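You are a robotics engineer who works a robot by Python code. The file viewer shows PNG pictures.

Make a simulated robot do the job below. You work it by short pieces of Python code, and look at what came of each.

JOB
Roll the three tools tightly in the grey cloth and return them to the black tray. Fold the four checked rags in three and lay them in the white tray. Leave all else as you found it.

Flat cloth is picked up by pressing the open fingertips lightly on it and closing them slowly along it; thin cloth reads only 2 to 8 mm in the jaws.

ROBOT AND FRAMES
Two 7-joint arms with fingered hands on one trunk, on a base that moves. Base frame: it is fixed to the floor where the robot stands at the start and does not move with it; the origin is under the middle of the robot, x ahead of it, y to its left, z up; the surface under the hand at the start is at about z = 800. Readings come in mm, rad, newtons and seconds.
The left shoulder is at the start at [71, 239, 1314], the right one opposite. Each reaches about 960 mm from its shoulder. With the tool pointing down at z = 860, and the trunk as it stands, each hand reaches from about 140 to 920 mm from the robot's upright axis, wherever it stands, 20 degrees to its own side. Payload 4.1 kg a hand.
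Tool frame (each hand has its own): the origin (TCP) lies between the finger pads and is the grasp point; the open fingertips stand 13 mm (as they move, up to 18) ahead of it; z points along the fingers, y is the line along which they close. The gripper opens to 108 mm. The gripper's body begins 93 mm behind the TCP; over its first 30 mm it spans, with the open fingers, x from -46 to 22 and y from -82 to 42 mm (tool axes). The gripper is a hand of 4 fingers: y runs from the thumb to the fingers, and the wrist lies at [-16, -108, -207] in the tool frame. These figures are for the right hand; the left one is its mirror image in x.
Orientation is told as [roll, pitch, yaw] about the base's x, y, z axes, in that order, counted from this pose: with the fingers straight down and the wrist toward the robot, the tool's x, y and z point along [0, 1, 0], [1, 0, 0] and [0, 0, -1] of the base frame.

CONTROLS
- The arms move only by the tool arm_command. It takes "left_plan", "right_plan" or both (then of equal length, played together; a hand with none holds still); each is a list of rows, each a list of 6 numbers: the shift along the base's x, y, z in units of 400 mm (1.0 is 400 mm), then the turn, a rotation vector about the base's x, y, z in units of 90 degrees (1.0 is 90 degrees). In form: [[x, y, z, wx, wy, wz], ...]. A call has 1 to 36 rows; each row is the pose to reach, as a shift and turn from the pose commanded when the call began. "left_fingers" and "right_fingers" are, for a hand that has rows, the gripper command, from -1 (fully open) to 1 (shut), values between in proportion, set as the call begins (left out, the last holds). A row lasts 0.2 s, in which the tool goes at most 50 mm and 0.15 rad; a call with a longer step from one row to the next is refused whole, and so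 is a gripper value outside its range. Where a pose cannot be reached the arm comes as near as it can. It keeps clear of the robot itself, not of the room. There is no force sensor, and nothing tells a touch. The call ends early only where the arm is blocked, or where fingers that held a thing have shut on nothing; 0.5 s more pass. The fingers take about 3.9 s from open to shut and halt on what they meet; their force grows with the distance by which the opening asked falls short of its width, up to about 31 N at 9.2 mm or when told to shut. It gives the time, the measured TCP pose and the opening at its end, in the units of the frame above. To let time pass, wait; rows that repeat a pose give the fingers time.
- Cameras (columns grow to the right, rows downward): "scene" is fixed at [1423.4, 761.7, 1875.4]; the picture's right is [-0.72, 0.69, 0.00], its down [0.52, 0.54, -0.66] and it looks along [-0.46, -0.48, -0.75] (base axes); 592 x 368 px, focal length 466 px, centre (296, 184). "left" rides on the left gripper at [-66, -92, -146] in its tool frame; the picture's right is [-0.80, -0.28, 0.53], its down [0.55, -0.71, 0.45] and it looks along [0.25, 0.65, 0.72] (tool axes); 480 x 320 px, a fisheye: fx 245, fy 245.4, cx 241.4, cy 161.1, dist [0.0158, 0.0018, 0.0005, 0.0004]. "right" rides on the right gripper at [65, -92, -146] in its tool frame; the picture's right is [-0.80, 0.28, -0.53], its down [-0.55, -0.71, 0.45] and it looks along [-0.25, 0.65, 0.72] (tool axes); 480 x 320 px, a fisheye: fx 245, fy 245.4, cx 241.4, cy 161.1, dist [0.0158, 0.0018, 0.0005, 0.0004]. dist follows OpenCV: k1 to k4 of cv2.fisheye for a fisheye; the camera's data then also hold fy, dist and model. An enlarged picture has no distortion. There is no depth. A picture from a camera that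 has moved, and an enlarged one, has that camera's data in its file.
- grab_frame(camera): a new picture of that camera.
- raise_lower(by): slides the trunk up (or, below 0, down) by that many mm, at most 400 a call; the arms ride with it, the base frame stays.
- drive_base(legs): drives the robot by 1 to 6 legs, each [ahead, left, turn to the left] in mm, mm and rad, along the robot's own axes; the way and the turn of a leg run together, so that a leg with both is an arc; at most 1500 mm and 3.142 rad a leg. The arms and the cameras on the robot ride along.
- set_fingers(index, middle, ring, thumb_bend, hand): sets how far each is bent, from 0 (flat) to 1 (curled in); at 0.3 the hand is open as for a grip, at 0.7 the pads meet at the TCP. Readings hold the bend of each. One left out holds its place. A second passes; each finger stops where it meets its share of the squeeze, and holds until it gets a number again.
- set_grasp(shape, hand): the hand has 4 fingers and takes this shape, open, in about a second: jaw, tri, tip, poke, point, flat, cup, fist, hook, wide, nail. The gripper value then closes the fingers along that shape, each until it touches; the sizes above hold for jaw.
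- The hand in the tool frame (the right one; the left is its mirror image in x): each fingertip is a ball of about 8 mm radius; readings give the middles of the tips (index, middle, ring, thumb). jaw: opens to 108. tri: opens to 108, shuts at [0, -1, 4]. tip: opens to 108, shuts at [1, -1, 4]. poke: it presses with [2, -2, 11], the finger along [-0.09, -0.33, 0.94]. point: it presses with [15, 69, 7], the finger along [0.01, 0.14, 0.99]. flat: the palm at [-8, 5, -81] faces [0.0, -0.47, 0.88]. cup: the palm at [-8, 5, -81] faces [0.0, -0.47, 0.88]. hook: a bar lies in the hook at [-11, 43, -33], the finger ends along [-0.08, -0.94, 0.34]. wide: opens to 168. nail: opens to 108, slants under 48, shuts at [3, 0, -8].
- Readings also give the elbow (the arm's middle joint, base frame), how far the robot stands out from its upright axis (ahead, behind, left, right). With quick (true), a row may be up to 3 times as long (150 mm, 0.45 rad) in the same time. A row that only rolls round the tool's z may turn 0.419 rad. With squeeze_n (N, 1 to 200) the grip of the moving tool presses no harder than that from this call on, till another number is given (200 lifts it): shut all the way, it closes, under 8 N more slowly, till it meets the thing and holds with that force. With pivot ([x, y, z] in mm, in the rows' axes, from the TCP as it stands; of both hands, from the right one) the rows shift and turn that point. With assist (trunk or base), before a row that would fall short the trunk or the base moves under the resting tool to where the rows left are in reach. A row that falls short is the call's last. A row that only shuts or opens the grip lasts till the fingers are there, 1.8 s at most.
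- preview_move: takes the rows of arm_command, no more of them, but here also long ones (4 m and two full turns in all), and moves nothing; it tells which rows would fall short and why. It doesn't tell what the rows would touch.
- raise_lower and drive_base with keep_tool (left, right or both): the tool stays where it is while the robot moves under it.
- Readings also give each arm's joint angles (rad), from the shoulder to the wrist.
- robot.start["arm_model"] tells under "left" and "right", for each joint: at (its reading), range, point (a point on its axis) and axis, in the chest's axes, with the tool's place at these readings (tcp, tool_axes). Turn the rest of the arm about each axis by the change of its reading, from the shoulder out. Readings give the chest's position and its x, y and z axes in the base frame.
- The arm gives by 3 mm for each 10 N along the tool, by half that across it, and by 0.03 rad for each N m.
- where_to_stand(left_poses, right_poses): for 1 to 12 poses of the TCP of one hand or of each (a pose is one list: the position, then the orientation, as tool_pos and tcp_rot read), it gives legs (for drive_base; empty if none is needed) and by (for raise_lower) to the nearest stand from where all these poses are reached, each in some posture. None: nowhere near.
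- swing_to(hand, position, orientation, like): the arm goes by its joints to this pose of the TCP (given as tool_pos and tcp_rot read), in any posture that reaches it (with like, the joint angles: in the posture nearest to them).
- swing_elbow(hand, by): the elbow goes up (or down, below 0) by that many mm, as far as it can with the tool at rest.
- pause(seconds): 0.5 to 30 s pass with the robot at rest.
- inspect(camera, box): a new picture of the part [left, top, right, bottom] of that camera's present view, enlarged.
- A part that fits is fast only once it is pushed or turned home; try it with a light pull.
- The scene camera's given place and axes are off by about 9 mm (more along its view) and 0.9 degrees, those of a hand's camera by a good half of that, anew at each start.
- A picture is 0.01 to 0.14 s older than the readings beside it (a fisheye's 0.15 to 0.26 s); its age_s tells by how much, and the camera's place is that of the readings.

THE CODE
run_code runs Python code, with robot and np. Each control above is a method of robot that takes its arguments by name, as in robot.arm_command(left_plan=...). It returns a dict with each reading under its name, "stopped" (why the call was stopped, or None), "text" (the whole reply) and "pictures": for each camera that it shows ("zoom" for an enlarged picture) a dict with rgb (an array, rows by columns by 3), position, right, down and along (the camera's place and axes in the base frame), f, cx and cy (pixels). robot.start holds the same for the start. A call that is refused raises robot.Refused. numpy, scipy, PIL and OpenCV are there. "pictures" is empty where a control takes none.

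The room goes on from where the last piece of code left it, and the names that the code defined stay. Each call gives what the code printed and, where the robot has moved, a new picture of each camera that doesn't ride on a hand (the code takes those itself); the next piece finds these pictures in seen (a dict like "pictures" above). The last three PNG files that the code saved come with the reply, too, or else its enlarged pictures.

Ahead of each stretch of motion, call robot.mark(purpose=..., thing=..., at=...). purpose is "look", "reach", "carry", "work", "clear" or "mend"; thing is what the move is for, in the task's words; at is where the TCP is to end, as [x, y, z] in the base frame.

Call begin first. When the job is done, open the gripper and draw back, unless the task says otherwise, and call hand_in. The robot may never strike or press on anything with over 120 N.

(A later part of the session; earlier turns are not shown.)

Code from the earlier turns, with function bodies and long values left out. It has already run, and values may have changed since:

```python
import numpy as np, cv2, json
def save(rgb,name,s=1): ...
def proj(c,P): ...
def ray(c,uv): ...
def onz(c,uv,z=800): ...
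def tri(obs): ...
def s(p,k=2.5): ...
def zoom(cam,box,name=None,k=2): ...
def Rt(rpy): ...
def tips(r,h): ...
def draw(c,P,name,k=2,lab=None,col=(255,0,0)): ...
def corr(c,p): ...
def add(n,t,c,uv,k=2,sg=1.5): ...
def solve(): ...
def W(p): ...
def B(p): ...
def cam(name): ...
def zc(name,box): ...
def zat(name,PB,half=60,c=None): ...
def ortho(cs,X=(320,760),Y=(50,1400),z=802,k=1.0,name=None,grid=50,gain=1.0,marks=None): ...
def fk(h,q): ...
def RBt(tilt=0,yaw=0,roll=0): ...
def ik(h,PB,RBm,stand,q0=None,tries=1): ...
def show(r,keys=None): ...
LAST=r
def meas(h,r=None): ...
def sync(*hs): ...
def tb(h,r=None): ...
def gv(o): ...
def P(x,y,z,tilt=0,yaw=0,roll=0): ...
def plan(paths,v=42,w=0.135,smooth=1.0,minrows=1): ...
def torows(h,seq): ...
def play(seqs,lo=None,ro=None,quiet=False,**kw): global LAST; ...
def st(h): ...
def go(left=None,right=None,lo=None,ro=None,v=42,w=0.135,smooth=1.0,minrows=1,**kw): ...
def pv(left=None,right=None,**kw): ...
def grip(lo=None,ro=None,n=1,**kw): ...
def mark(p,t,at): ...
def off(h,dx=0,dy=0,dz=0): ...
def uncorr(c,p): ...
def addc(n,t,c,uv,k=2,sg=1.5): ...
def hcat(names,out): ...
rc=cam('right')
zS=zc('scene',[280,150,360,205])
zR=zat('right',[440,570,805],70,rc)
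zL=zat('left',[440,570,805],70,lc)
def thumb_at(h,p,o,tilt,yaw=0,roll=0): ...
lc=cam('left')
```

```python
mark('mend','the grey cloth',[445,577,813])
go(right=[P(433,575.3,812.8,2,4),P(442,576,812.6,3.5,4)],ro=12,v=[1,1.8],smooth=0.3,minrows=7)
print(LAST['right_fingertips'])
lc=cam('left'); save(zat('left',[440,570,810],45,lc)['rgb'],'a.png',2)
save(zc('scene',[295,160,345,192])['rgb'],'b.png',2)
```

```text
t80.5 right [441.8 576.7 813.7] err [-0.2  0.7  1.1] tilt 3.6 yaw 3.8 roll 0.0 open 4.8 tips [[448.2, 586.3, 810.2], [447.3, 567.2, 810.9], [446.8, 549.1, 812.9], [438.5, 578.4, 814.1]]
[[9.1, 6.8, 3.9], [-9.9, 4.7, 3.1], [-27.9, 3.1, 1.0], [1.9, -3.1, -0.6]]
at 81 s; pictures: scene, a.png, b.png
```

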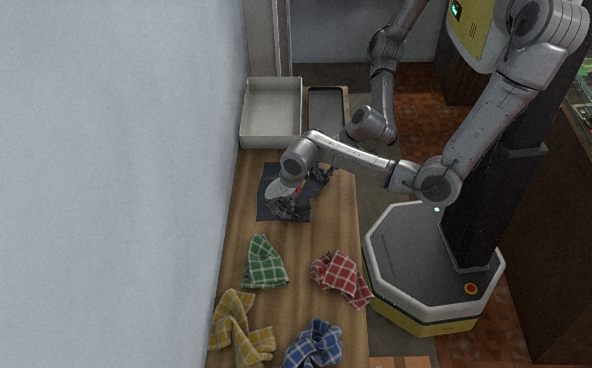

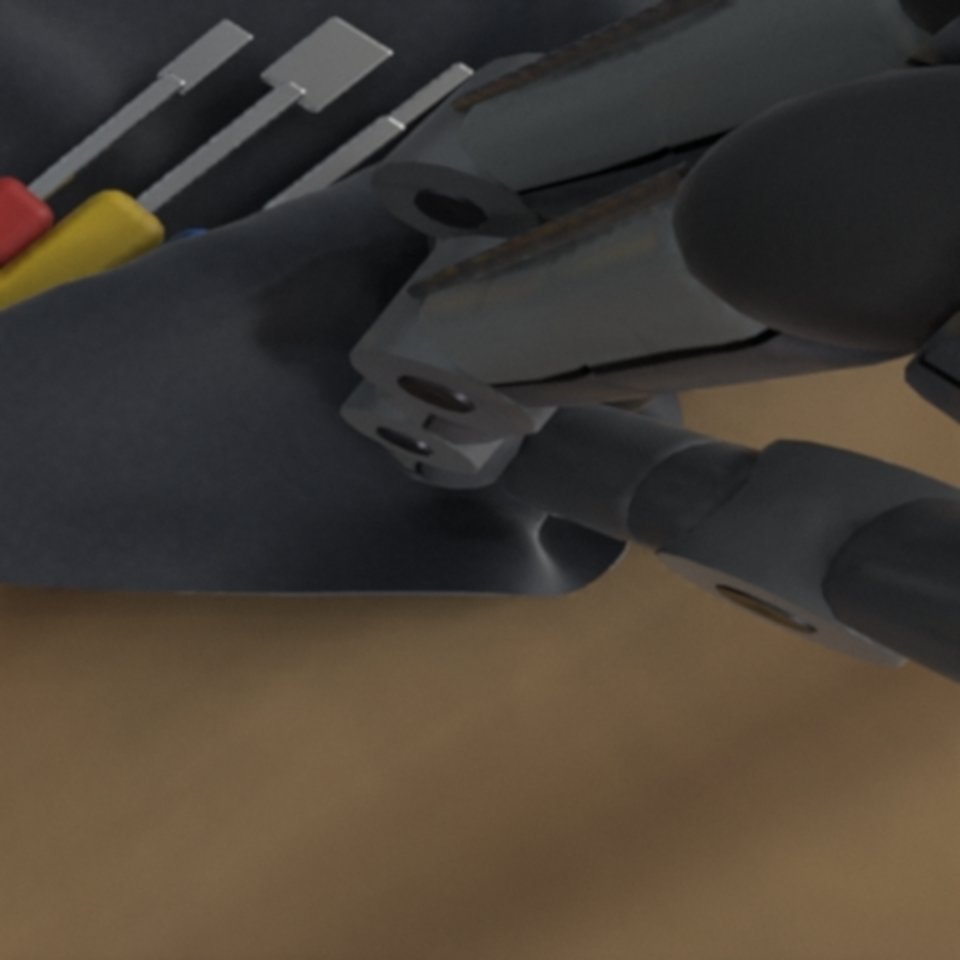

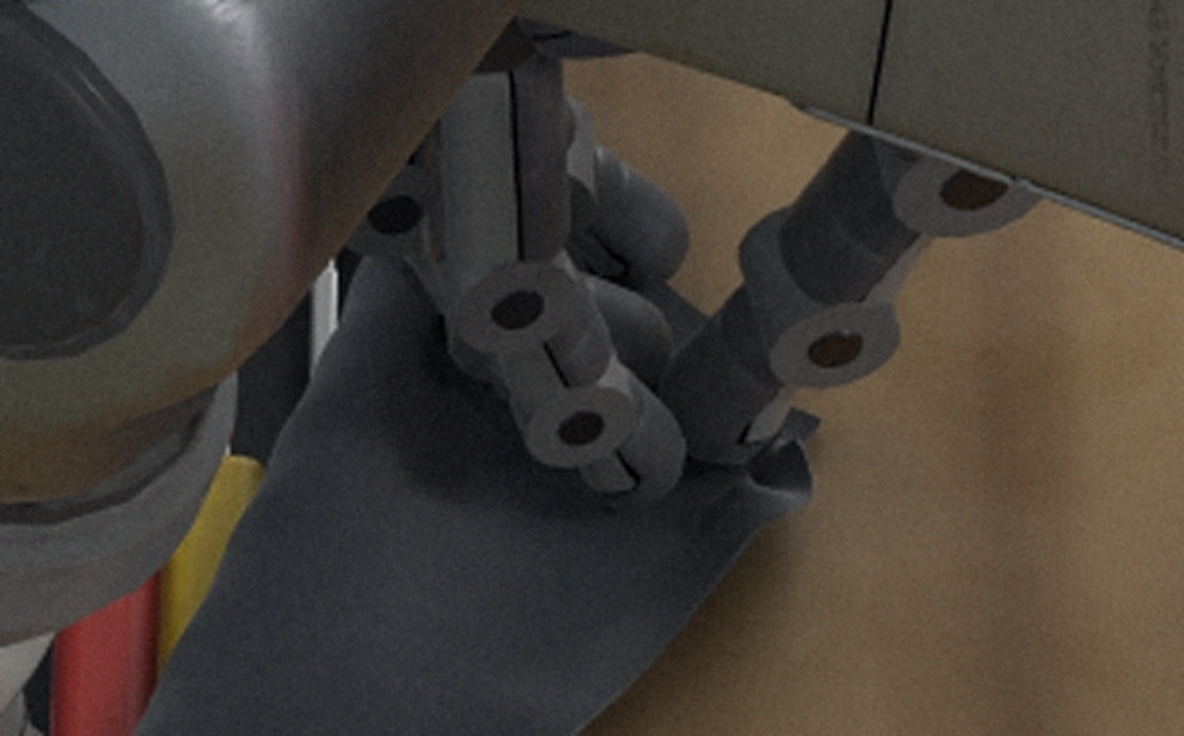

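```python
mark('mend','the grey cloth',[428,574,811])
go(right=[P(441,576,816.5,12,4),thumb_at('right',[402,571,809.6],38,13,4),P(428.5,574.5,810.3,1.5,4)],ro=38,v=[4,5,3],w=0.09,minrows=12)
print(LAST['right_fingertips'])
lc=cam('left'); save(zat('left',[430,570,805],60,lc)['rgb'],'a.png',2)
save(zc('scene',[295,160,345,192])['rgb'],'b.png',2)
```

```text
t83.8 right [429.7 575.7 814.4] err [1.2 1.2 4.1] tilt 1.1 yaw 3.7 roll 0.3 open 38.1 tips [[455.0, 586.1, 810.1], [455.6, 567.7, 810.6], [458.9, 549.5, 814.9], [404.2, 572.2, 810.6]]
[[8.8, 25.8, 4.8], [-9.6, 25.3, 4.2], [-28.0, 27.5, -0.1], [-1.8, -25.7, 3.3]]
at 84 s; pictures: scene, a.png, b.png
```

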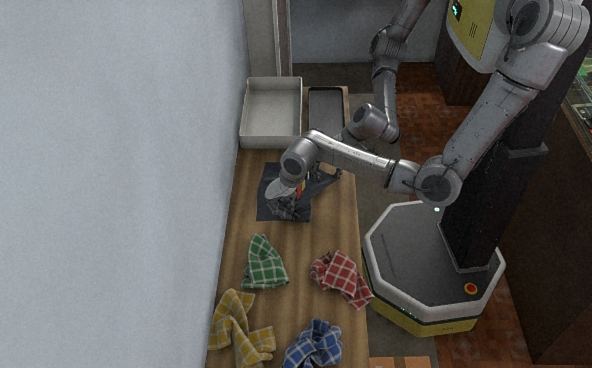

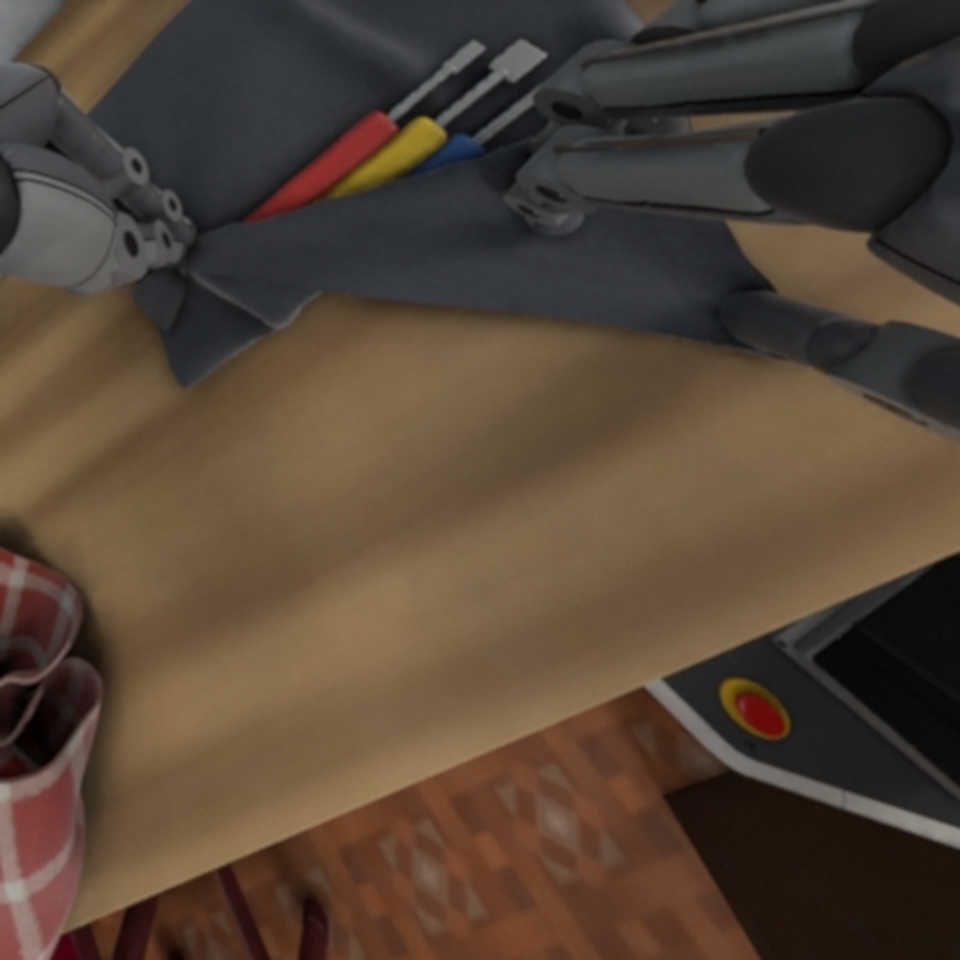

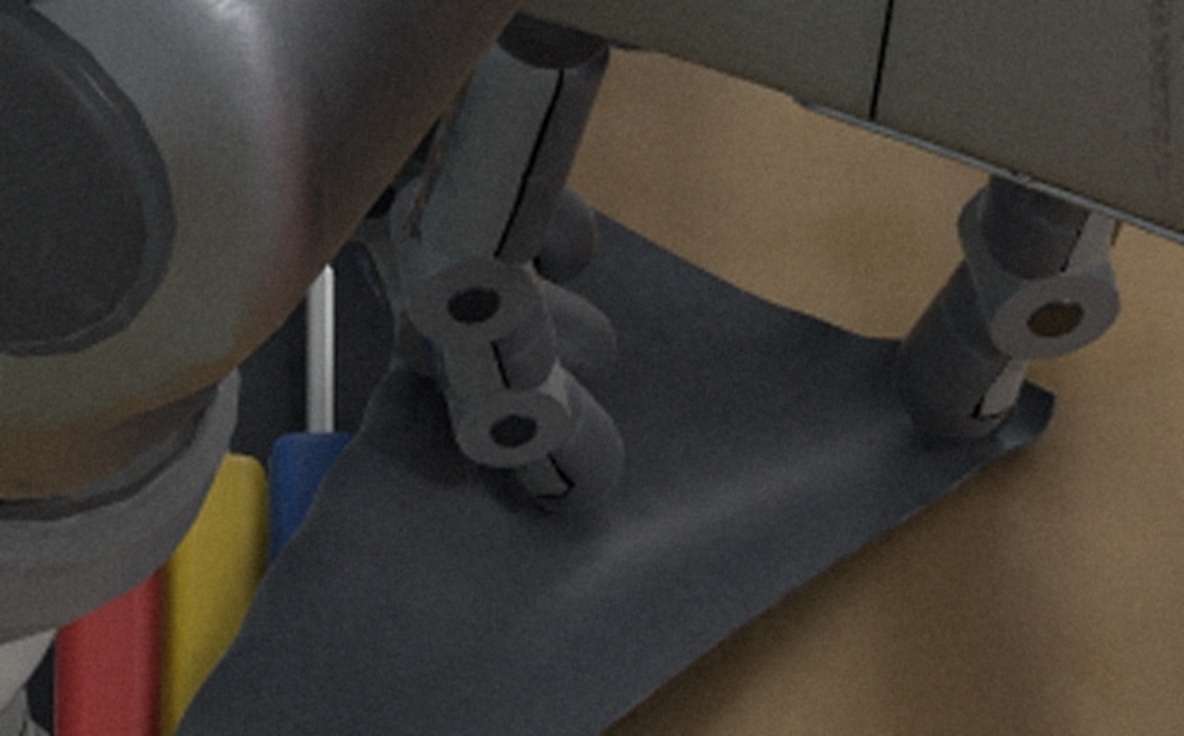

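```python
grip(ro=0,n=2,squeeze_n=16)
print(LAST['right_fingertips'])
lc=cam('left'); save(zat('left',[430,570,810],45,lc)['rgb'],'a.png',2)
save(zc('scene',[295,160,345,192])['rgb'],'b.png',2)
```

```text
t86.5 right [428.4 576.1 814.8] err [-0.1  1.6  4.5] tilt 1.3 yaw 3.7 roll 0.3 open 0.0 tips [[429.8, 584.6, 810.8], [431.2, 565.5, 809.9], [430.6, 548.5, 814.8], [420.6, 576.3, 810.7]]
[[8.4, 1.8, 4.1], [-10.8, 2.0, 4.9], [-27.7, 0.4, -0.1], [0.7, -7.9, 3.9]]
at 86 s; pictures: scene, a.png, b.png
```

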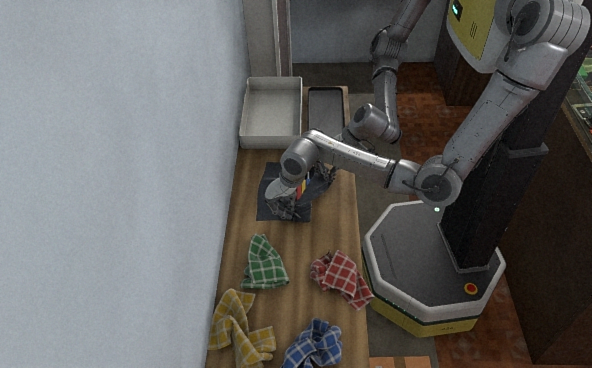

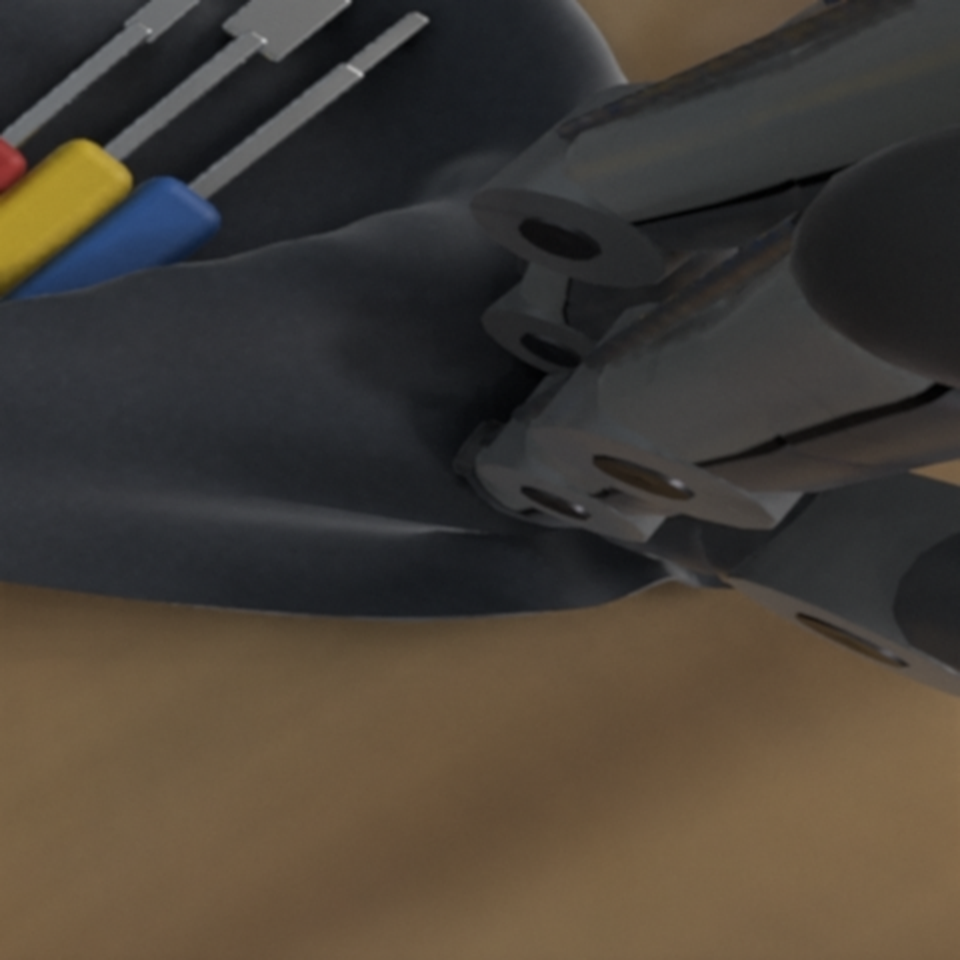

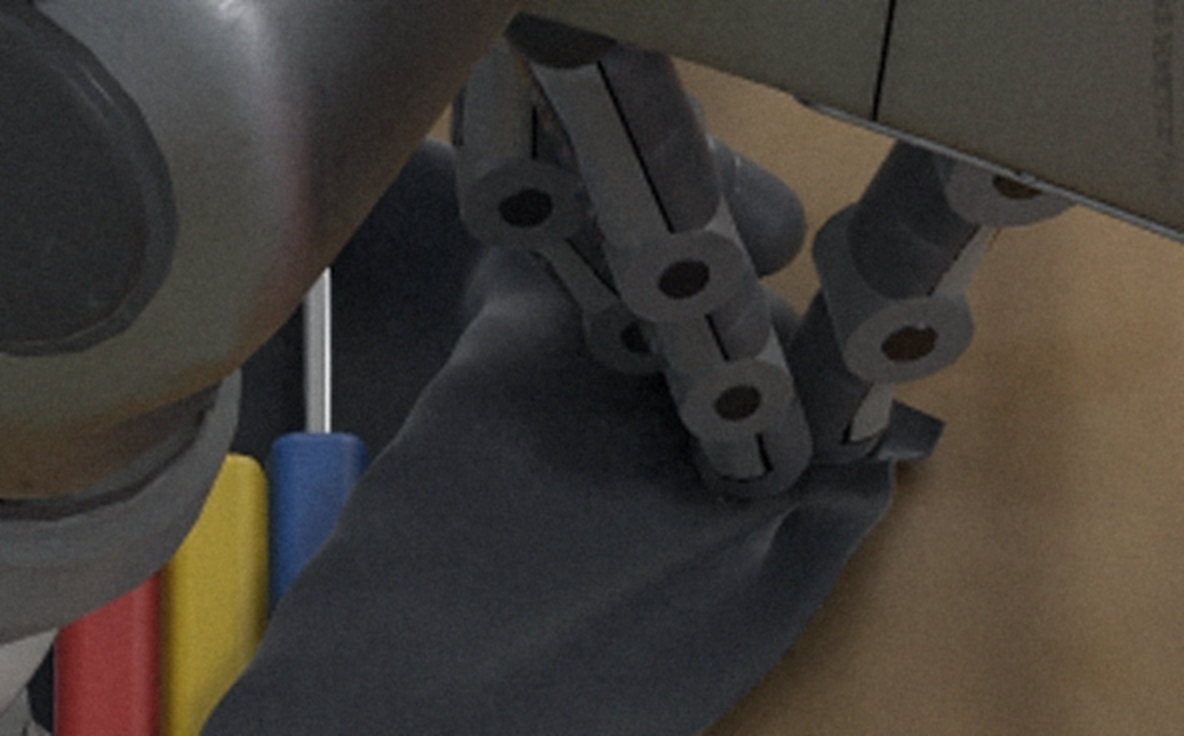

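```python
mark('work','the grey cloth',[545,530,818])
go(right=[P(431,574,822,1.5,4),P(445,568,845,0,4)],v=[6,10])
print(LAST['right_fingertips'])
lc=cam('left'); save(zat('left',[440,570,825],60,lc)['rgb'],'a.png',2)
save(zc('scene',[290,150,350,192])['rgb'],'b.png',2)
```

```text
t88.2 right [445.4 568.4 844.8] err [ 0.4  0.4 -0.2] tilt -0.0 yaw 3.7 roll 0.0 open 0.0 tips [[447.5, 576.8, 839.9], [448.1, 557.8, 839.9], [447.6, 540.8, 844.9], [439.3, 568.8, 840.6]]
[[8.2, 2.6, 4.9], [-10.8, 2.0, 4.9], [-27.7, 0.4, -0.1], [0.8, -6.1, 4.2]]
at 88 s; pictures: scene, a.png, b.png
```

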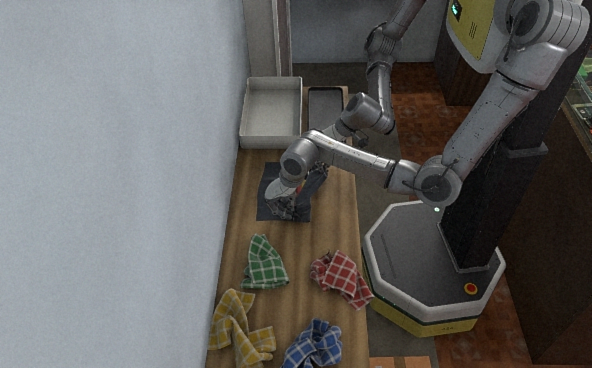

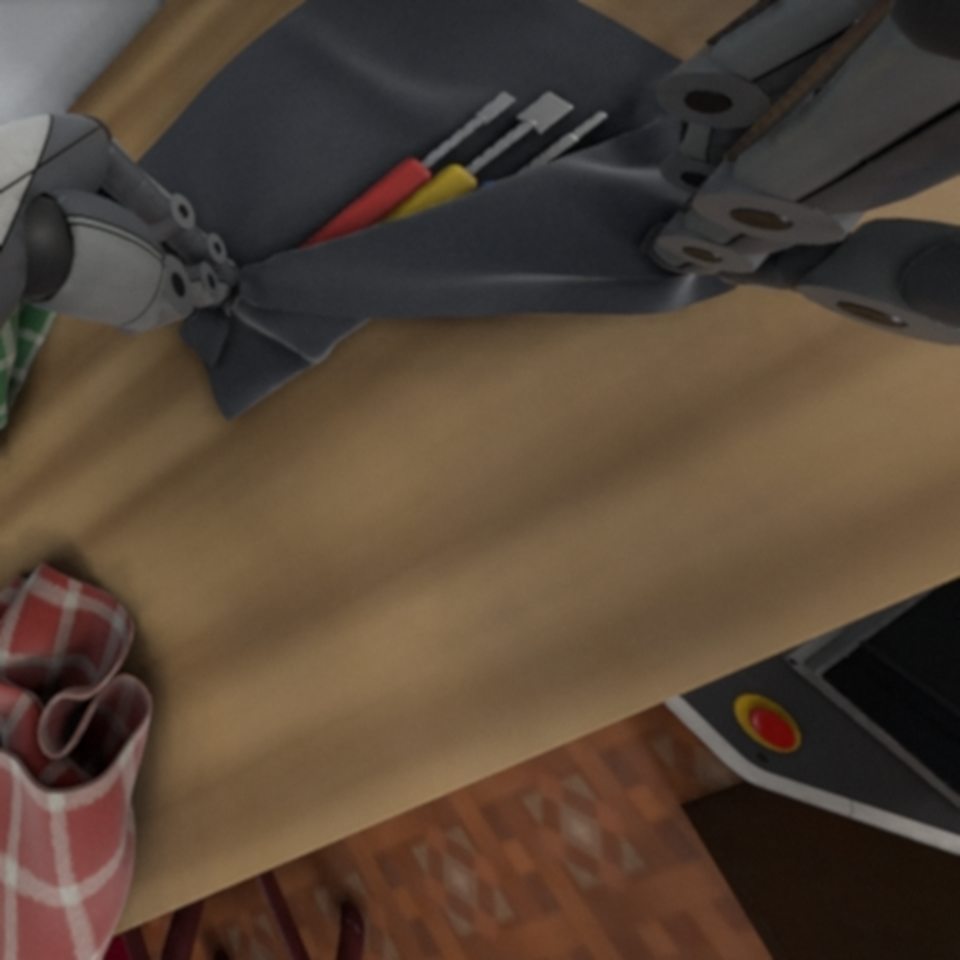

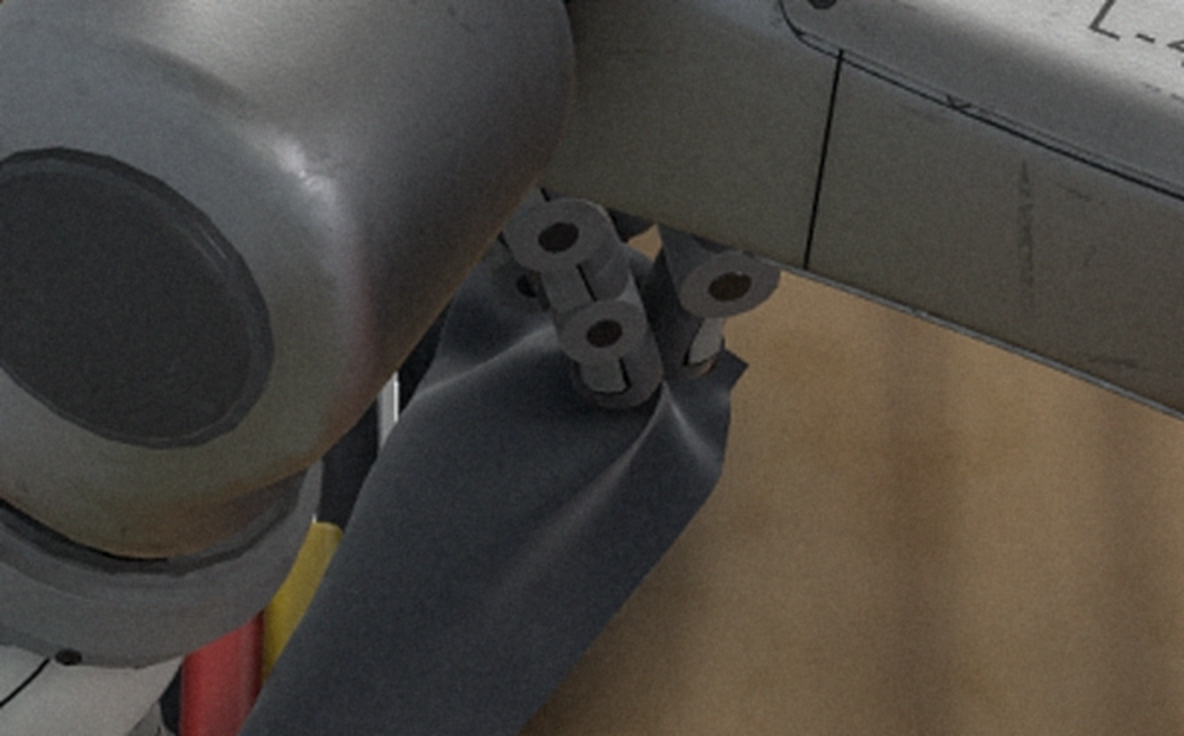

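```python
go(right=[P(475,555,852,-6,6),P(520,541,840,-16,8),P(538,538,820,-20,8)],v=[16,16,10])
z=zc('scene',[250,150,360,228]); rc=cam('right'); lc=cam('left')
ortho([rc,zat('right',[510,625,812],120,rc)],X=(440,660),Y=(480,780),z=812,k=2.6,name='t1.png',gain=2.2,grid=20)
ortho([lc,zat('left',[510,625,812],120,lc)],X=(440,660),Y=(480,780),z=812,k=2.6,name='t2.png',gain=1.8,grid=20)
hcat(['t1.png','t2.png'],'a.png'); save(z['rgb'],'b.png',2)
```

```text
t90.5 right [538.1 538.7 820.6] err [0.1 0.7 0.6] tilt -20.2 yaw 7.9 roll 0.1 open 0.0 tips [[537.7, 546.9, 815.1], [539.8, 528.0, 815.3], [542.3, 511.3, 820.5], [530.9, 538.5, 818.8]]
at 90 s; pictures: scene, a.png, b.png
```

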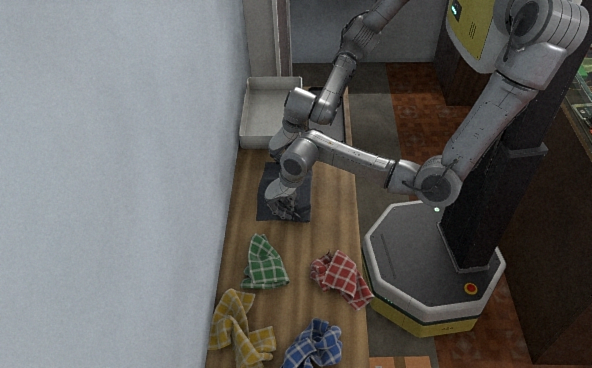

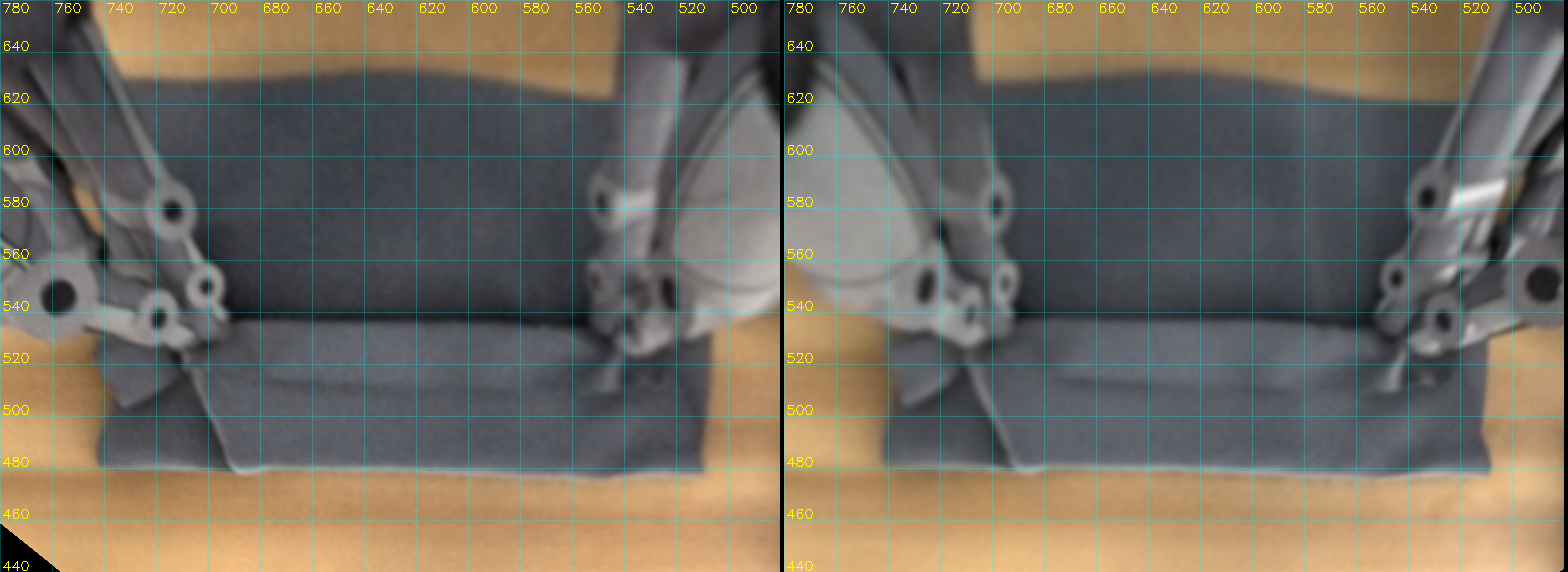

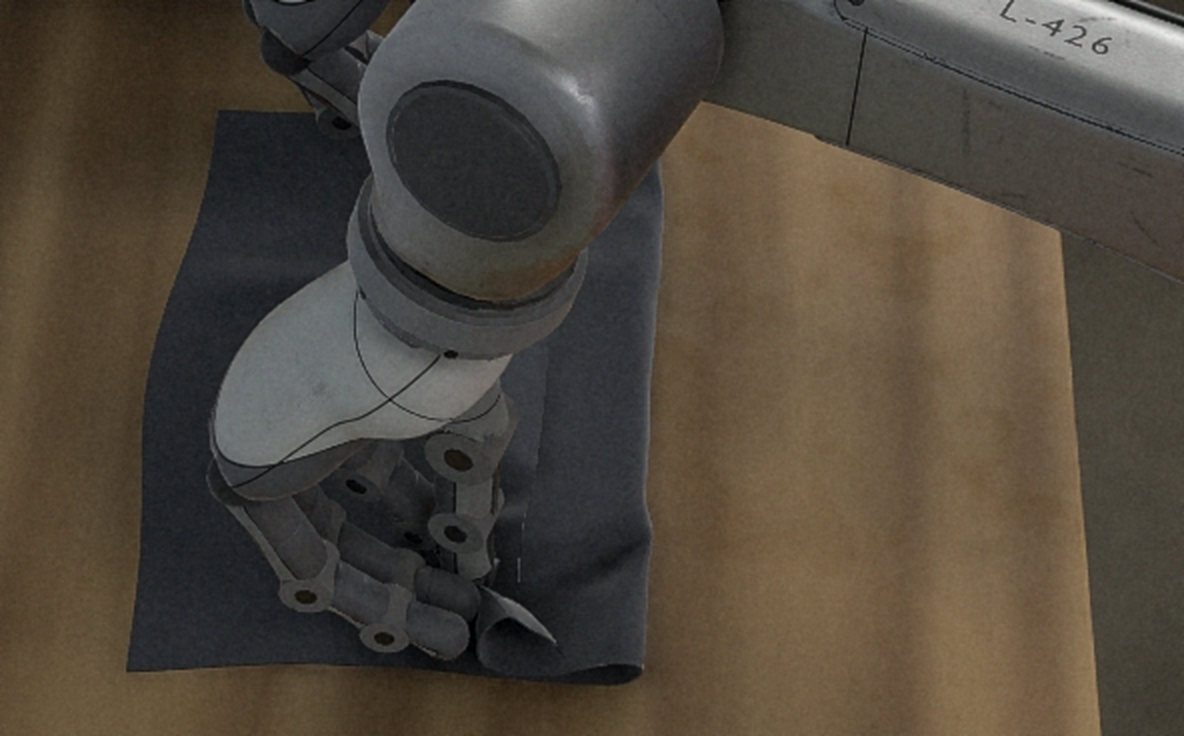

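```python
mark('work','the grey cloth',[534,536,815])
go(left=[P(533,712,815.5,-20,-8)],right=[P(534,536,815.5,-20,8)],v=4)
mark('clear','the grey cloth',[560,535,860])
go(left=[P(541,712,817,-18,-8),P(552,714,830,-12,-8),P(560,725,875,0,-8)],right=[P(542,536,817,-18,8),P(553,535,830,-12,8),P(560,532,875,0,8)],lo=38,ro=38,v=[2,7,16],squeeze_n=200)
z=zc('scene',[250,150,360,228]); rc=cam('right'); lc=cam('left')
ortho([rc,zat('right',[510,625,812],120,rc)],X=(440,660),Y=(480,780),z=812,k=2.6,name='t1.png',gain=2.2,grid=20)
ortho([lc,zat('left',[510,625,812],120,lc)],X=(440,660),Y=(480,780),z=812,k=2.6,name='t2.png',gain=1.8,grid=20)
hcat(['t1.png','t2.png'],'a.png'); save(np.clip(z['rgb']*1.5,0,255),'b.png',2)
```

```text
t91.6 left [533.2 712.2 815.6] err [0.2 0.2 0.1] tilt -19.9 yaw -8.1 roll -0.2 open 0.0 tips [[533.6, 701.5, 809.5], [535.2, 722.8, 811.2], [537.2, 739.0, 815.1], [530.6, 710.5, 812.8]]
t91.6 right [534.4 536.7 815.6] err [0.4 0.7 0.1] tilt -20.1 yaw 7.9 roll 0.1 open 0.0 tips [[534.1, 544.9, 810.1], [536.1, 526.0, 810.3], [538.6, 509.3, 815.5], [527.2, 536.5, 813.8]]
t94.3 left [560.1 725.6 875.5] err [0.1 0.6 0.5] tilt 0.1 yaw -7.8 roll -0.1 open 37.2 tips [[585.8, 713.5, 870.8], [588.8, 731.9, 871.5], [590.7, 749.0, 874.9], [533.6, 731.5, 872.1]]
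t94.3 right [560.6 532.  874.6] err [ 0.6  0.  -0.4] tilt -0.0 yaw 8.0 roll -0.2 open 38.4 tips [[586.1, 544.5, 870.6], [588.8, 526.1, 871.6], [590.8, 508.6, 875.0], [533.2, 526.4, 871.5]]
at 94 s; pictures: scene, a.png, b.png
```

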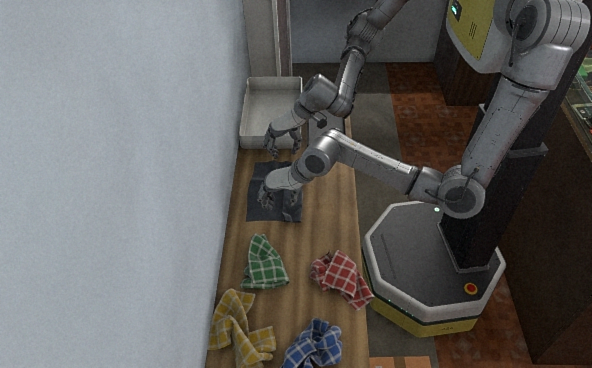

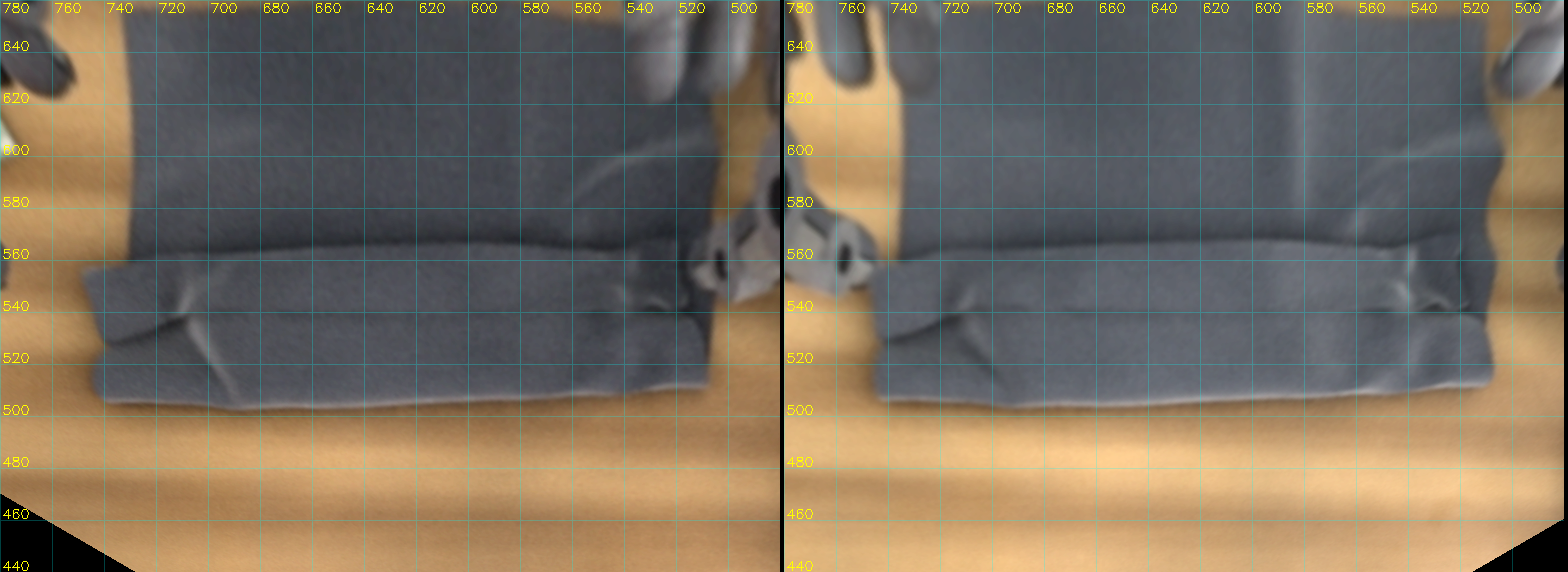

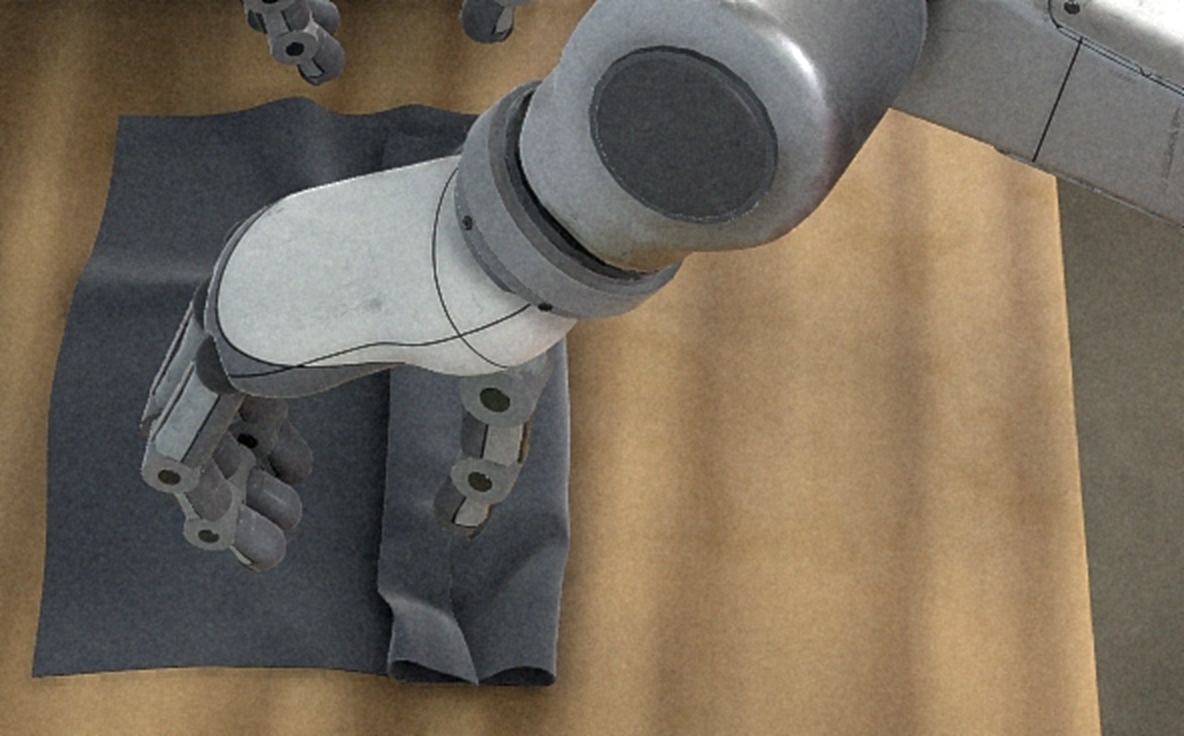

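```python
STAND=(-21.7,470.3,9.2,1394)
def chk(h,p,t=0,y=0,ro=0,tries=3):
    q,e,mg,pts=ik(h,p,RBt(t,y,ro),STAND,q0=LAST[h+'_joint angles'],tries=tries); print('  ',h,p,t,y,ro,q,'err %.1f margin %.2f'%(e,mg),'elbow',pts[3].round(),'wrist',pts[5].round())
for a in [('right',[590,535,812],0,90),('right',[410,535,812],0,90),('right',[370,535,812],0,90),('left',[590,712,812],0,-90),('left',[410,712,812],0,-90),('left',[370,712,812],0,-90),('right',[500,535,900],0,90),('left',[500,712,900],0,-90),('right',[500,535,1050],0,90),('left',[500,712,1050],0,-90)]: chk(*a)
pv(right=[P(585,490,900,0,60),P(590,480,900,0,90)],left=[P(545,680,870,0,-4),P(529,634,845,1,0)])
print(LAST['chest position'])
```

```text
right [590, 535, 812] 0 90 0 [ 0.64  0.33 -0.85  1.23  1.15 -0.95 -0.81] err 0.1 margin 0.73 elbow [ 352.  215. 1112.] wrist [ 606.  427. 1019.]
   right [410, 535, 812] 0 90 0 [ 0.96  0.61 -1.94  1.72  0.25 -0.31  0.78] err 0.0 margin 0.62 elbow [ 423.  151. 1217.] wrist [ 426.  427. 1019.]
   right [370, 535, 812] 0 90 0 [ 0.86  0.62 -1.87  1.81  0.24 -0.43  0.7 ] err 0.0 margin 0.69 elbow [ 400.  134. 1191.] wrist [ 386.  427. 1019.]
   left [590, 712, 812] 0 -90 0 [ 0.7   0.22 -0.37  0.86  1.11 -1.38 -1.53] err 0.1 margin 0.62 elbow [ 281.  802. 1127.] wrist [ 606.  820. 1019.]
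   left [410, 712, 812] 0 -90 0 [ 0.23  0.52 -0.56  1.71  1.15 -1.33 -1.17] err 0.0 margin 0.68 elbow [  97.  905. 1069.] wrist [ 426.  820. 1019.]
   left [370, 712, 812] 0 -90 0 [ 0.15  0.59 -0.61  1.82  1.14 -1.28 -1.13] err 0.0 margin 0.69 elbow [  64.  925. 1074.] wrist [ 386.  820. 1019.]
   right [500, 535, 900] 0 90 0 [ 0.72  0.63 -1.21  1.81  1.02 -0.83 -0.21] err 0.1 margin 0.70 elbow [ 378.  119. 1170.] wrist [ 516.  427. 1107.]
   left [500, 712, 900] 0 -90 0 [ 0.43  0.45 -0.45  1.63  1.19 -1.52 -1.11] err 0.0 margin 0.49 elbow [ 180.  888. 1091.] wrist [ 516.  820. 1107.]
   right [500, 535, 1050] 0 90 0 [ 0.76  0.66 -0.91  2.07  1.11 -1.19 -0.1 ] err 0.1 margin 0.44 elbow [ 392.  113. 1191.] wrist [ 516.  427. 1257.]
   left [500, 712, 1050] 0 -90 0 [ 0.54  0.53 -0.33  1.9   1.34 -1.73 -0.82] err 0.0 margin 0.27 elbow [ 212.  915. 1128.] wrist [ 516.  820. 1257.]
every row is in reach
left fingertips at the last pose, as now bent (base frame): [[835.0, 49.0, 841.0], [849.0, 62.0, 841.0], [861.0, 74.0, 846.0], [805.0, 95.0, 842.0]]
right fingertips at the last pose, as now bent (base frame): [[770.0, -52.0, 896.0], [783.0, -66.0, 896.0], [796.0, -78.0, 900.0], [739.0, -99.0, 897.0]]
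[321.8, 342.9, 1394.3]
at 94 s; pictures: scene
```

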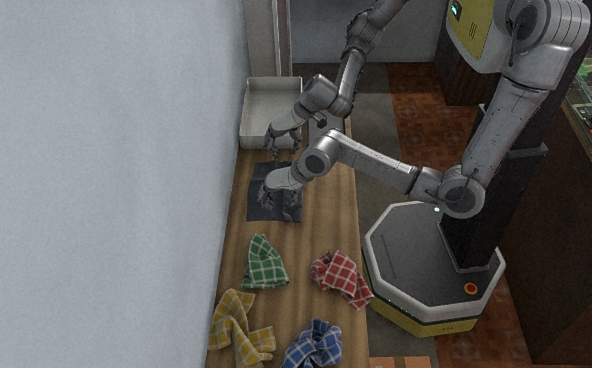

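```python
mark('reach','the tools in the grey cloth',[527,634,817])
go(right=[P(585,490,900,0,60),P(590,480,900,0,90)],left=[P(545,680,870,0,-4),P(527,634,845,1.5,0)],lo=58,ro=32,v=[30,20])
go(left=[P(527,634,816.8,2,0)],v=8)
grip(lo=30,squeeze_n=9)
print(LAST['left_fingertips'])
mark('work','the tools in the grey cloth',[455,634,818])
go(left=[P(520,634,818.5,2,0),P(457,634,818.5,2,0)],v=[8,14])
print(LAST['left_fingertips'])
z=zc('scene',[255,150,365,228]); rc=cam('right'); lc=cam('left')
save(np.clip(z['rgb']*1.5,0,255),'a.png',2)
save(np.clip(rc['rgb']*1.8,0,255),'t1.png',1.7); save(np.clip(lc['rgb']*1.5,0,255),'t2.png',1.7); hcat(['t1.png','t2.png'],'b.png')
```

```text
t97.9 left [526.9 633.4 845.2] err [-0.1 -0.6  0.2] tilt 1.4 yaw -0.1 roll -0.1 open 56.1 tips [[562.6, 624.1, 841.4], [563.5, 642.8, 841.0], [563.7, 659.9, 846.0], [489.9, 637.2, 840.8]]
t97.9 right [590.2 480.8 900.4] err [0.2 0.8 0.4] tilt 0.1 yaw 89.7 roll -0.1 open 32.1 tips [[581.2, 504.7, 895.8], [600.1, 505.1, 896.5], [617.8, 505.3, 901.0], [592.7, 455.5, 897.6]]
t99.3 left [527.3 633.2 816.8] err [ 0.3 -0.8  0. ] tilt 1.8 yaw -0.1 roll -0.1 open 56.1 tips [[563.0, 623.9, 813.2], [563.9, 642.6, 812.8], [564.1, 659.8, 817.9], [490.3, 637.1, 812.1]]
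t100.6 left [527.4 633.2 818.3] err [ 0.4 -0.8  1.5] tilt 1.9 yaw -0.1 roll -0.0 open 37.5 tips [[553.3, 624.9, 816.4], [553.9, 643.4, 814.8], [548.9, 661.1, 818.5], [500.0, 636.1, 815.3]]
[[-8.3, 25.8, 2.8], [10.2, 26.3, 4.4], [27.9, 21.4, 0.5], [2.8, -27.5, 2.1]]
t102.5 left [458.4 633.5 822. ] err [ 1.4 -0.5  3.5] tilt 2.3 yaw -0.1 roll -0.1 open 33.3 tips [[482.2, 624.6, 819.4], [484.7, 643.5, 818.1], [475.4, 660.9, 823.3], [436.0, 635.0, 817.9]]
[[-8.9, 23.7, 3.6], [10.1, 26.1, 4.9], [27.4, 17.0, -0.7], [1.5, -22.6, 3.2]]
at 103 s; pictures: scene, a.png, b.png
```

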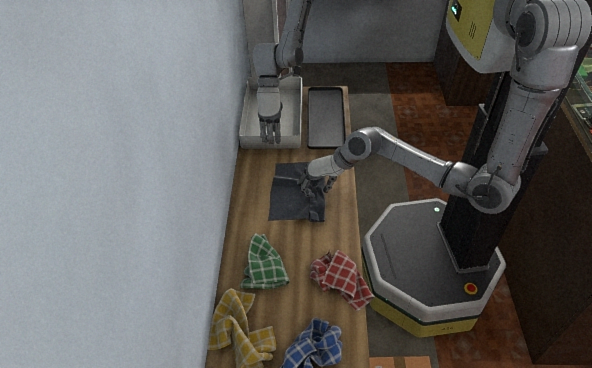

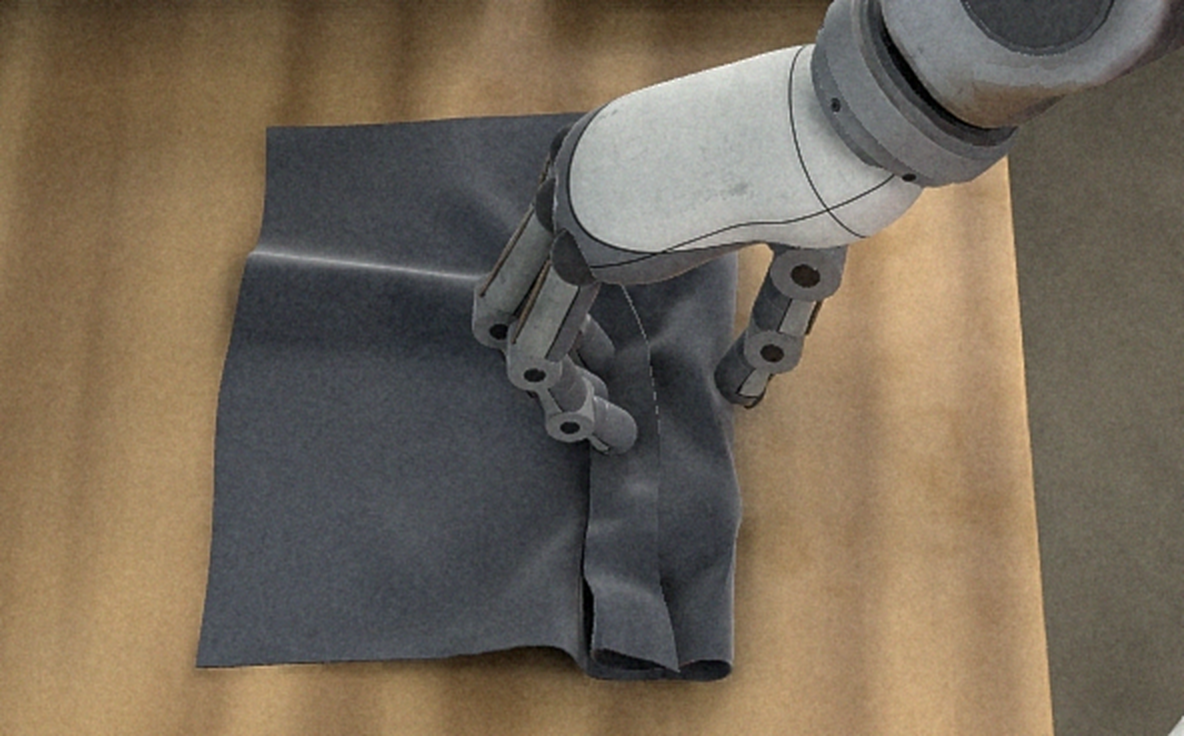

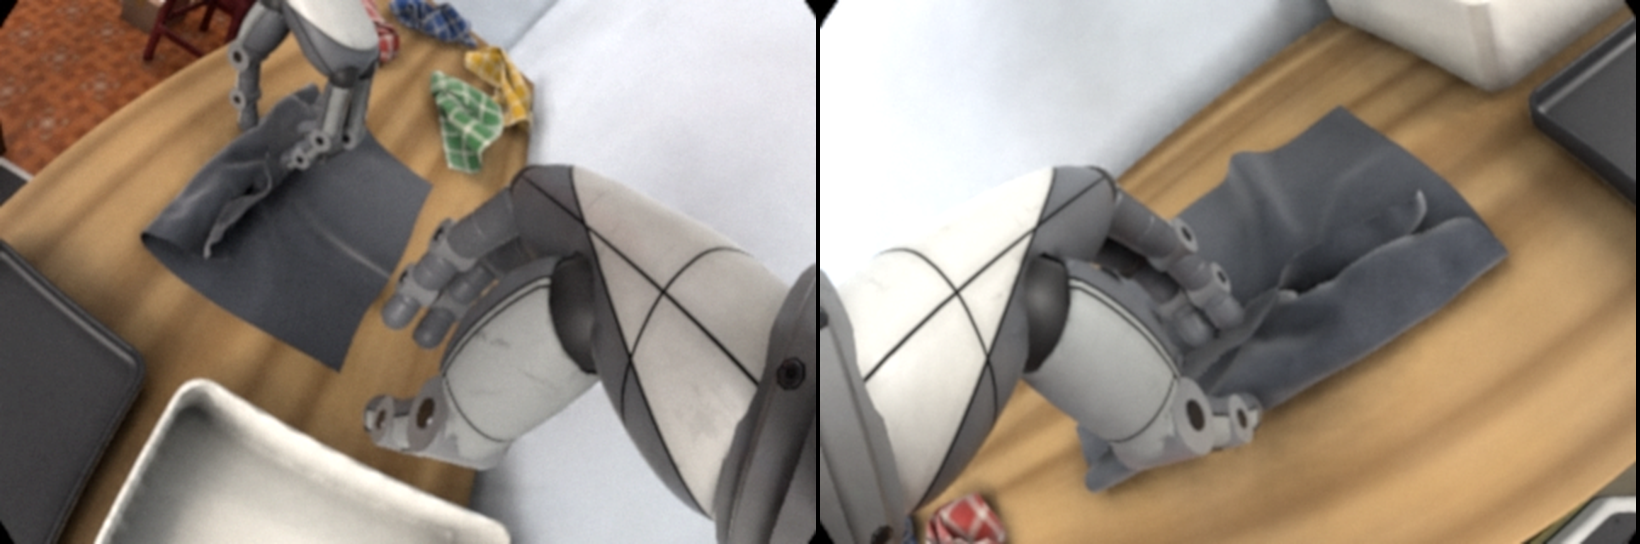

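```python
mark('clear','the tools in the grey cloth',[560,745,890])
go(left=[P(458,634,826,2,0),P(470,650,865,2,-10),P(560,745,890,0,-90)],lo=44,v=[3,14,30],squeeze_n=200)
def tri_view(c0,X,Y,z=802,k=2.0,name='a.png',half=120,cams=('scene','right','left'),gains=dict(scene=1.7,right=2.0,left=1.5),marks=None,grid=20):
    ns=[]; out={}
    for n in cams:
        c=cam(n); zz=zat(n,[c0[0],c0[1],z],half,c); out[n]=(c,zz)
        ortho([c,zz],X=X,Y=Y,z=z,k=k,name='t_%s.png'%n,gain=gains[n],grid=grid,marks=marks); ns.append('t_%s.png'%n)
    hcat(ns,name); return out
V=tri_view([520,625],(410,640),(480,770),k=2.1)
save(np.clip(V['right'][1]['rgb']*2.0,0,255),'t1.png',1.7); save(np.clip(V['left'][1]['rgb']*1.6,0,255),'t2.png',1.7); hcat(['t1.png','t2.png'],'b.png')
```

```text
t106.4 left [560.6 745.3 890.2] err [0.6 0.3 0.2] tilt 0.1 yaw -89.8 roll -0.1 open 45.0 tips [[552.7, 715.9, 886.5], [571.0, 716.6, 886.5], [588.4, 715.4, 889.3], [563.4, 775.9, 886.6]]
at 106 s; pictures: scene, a.png, b.png
```

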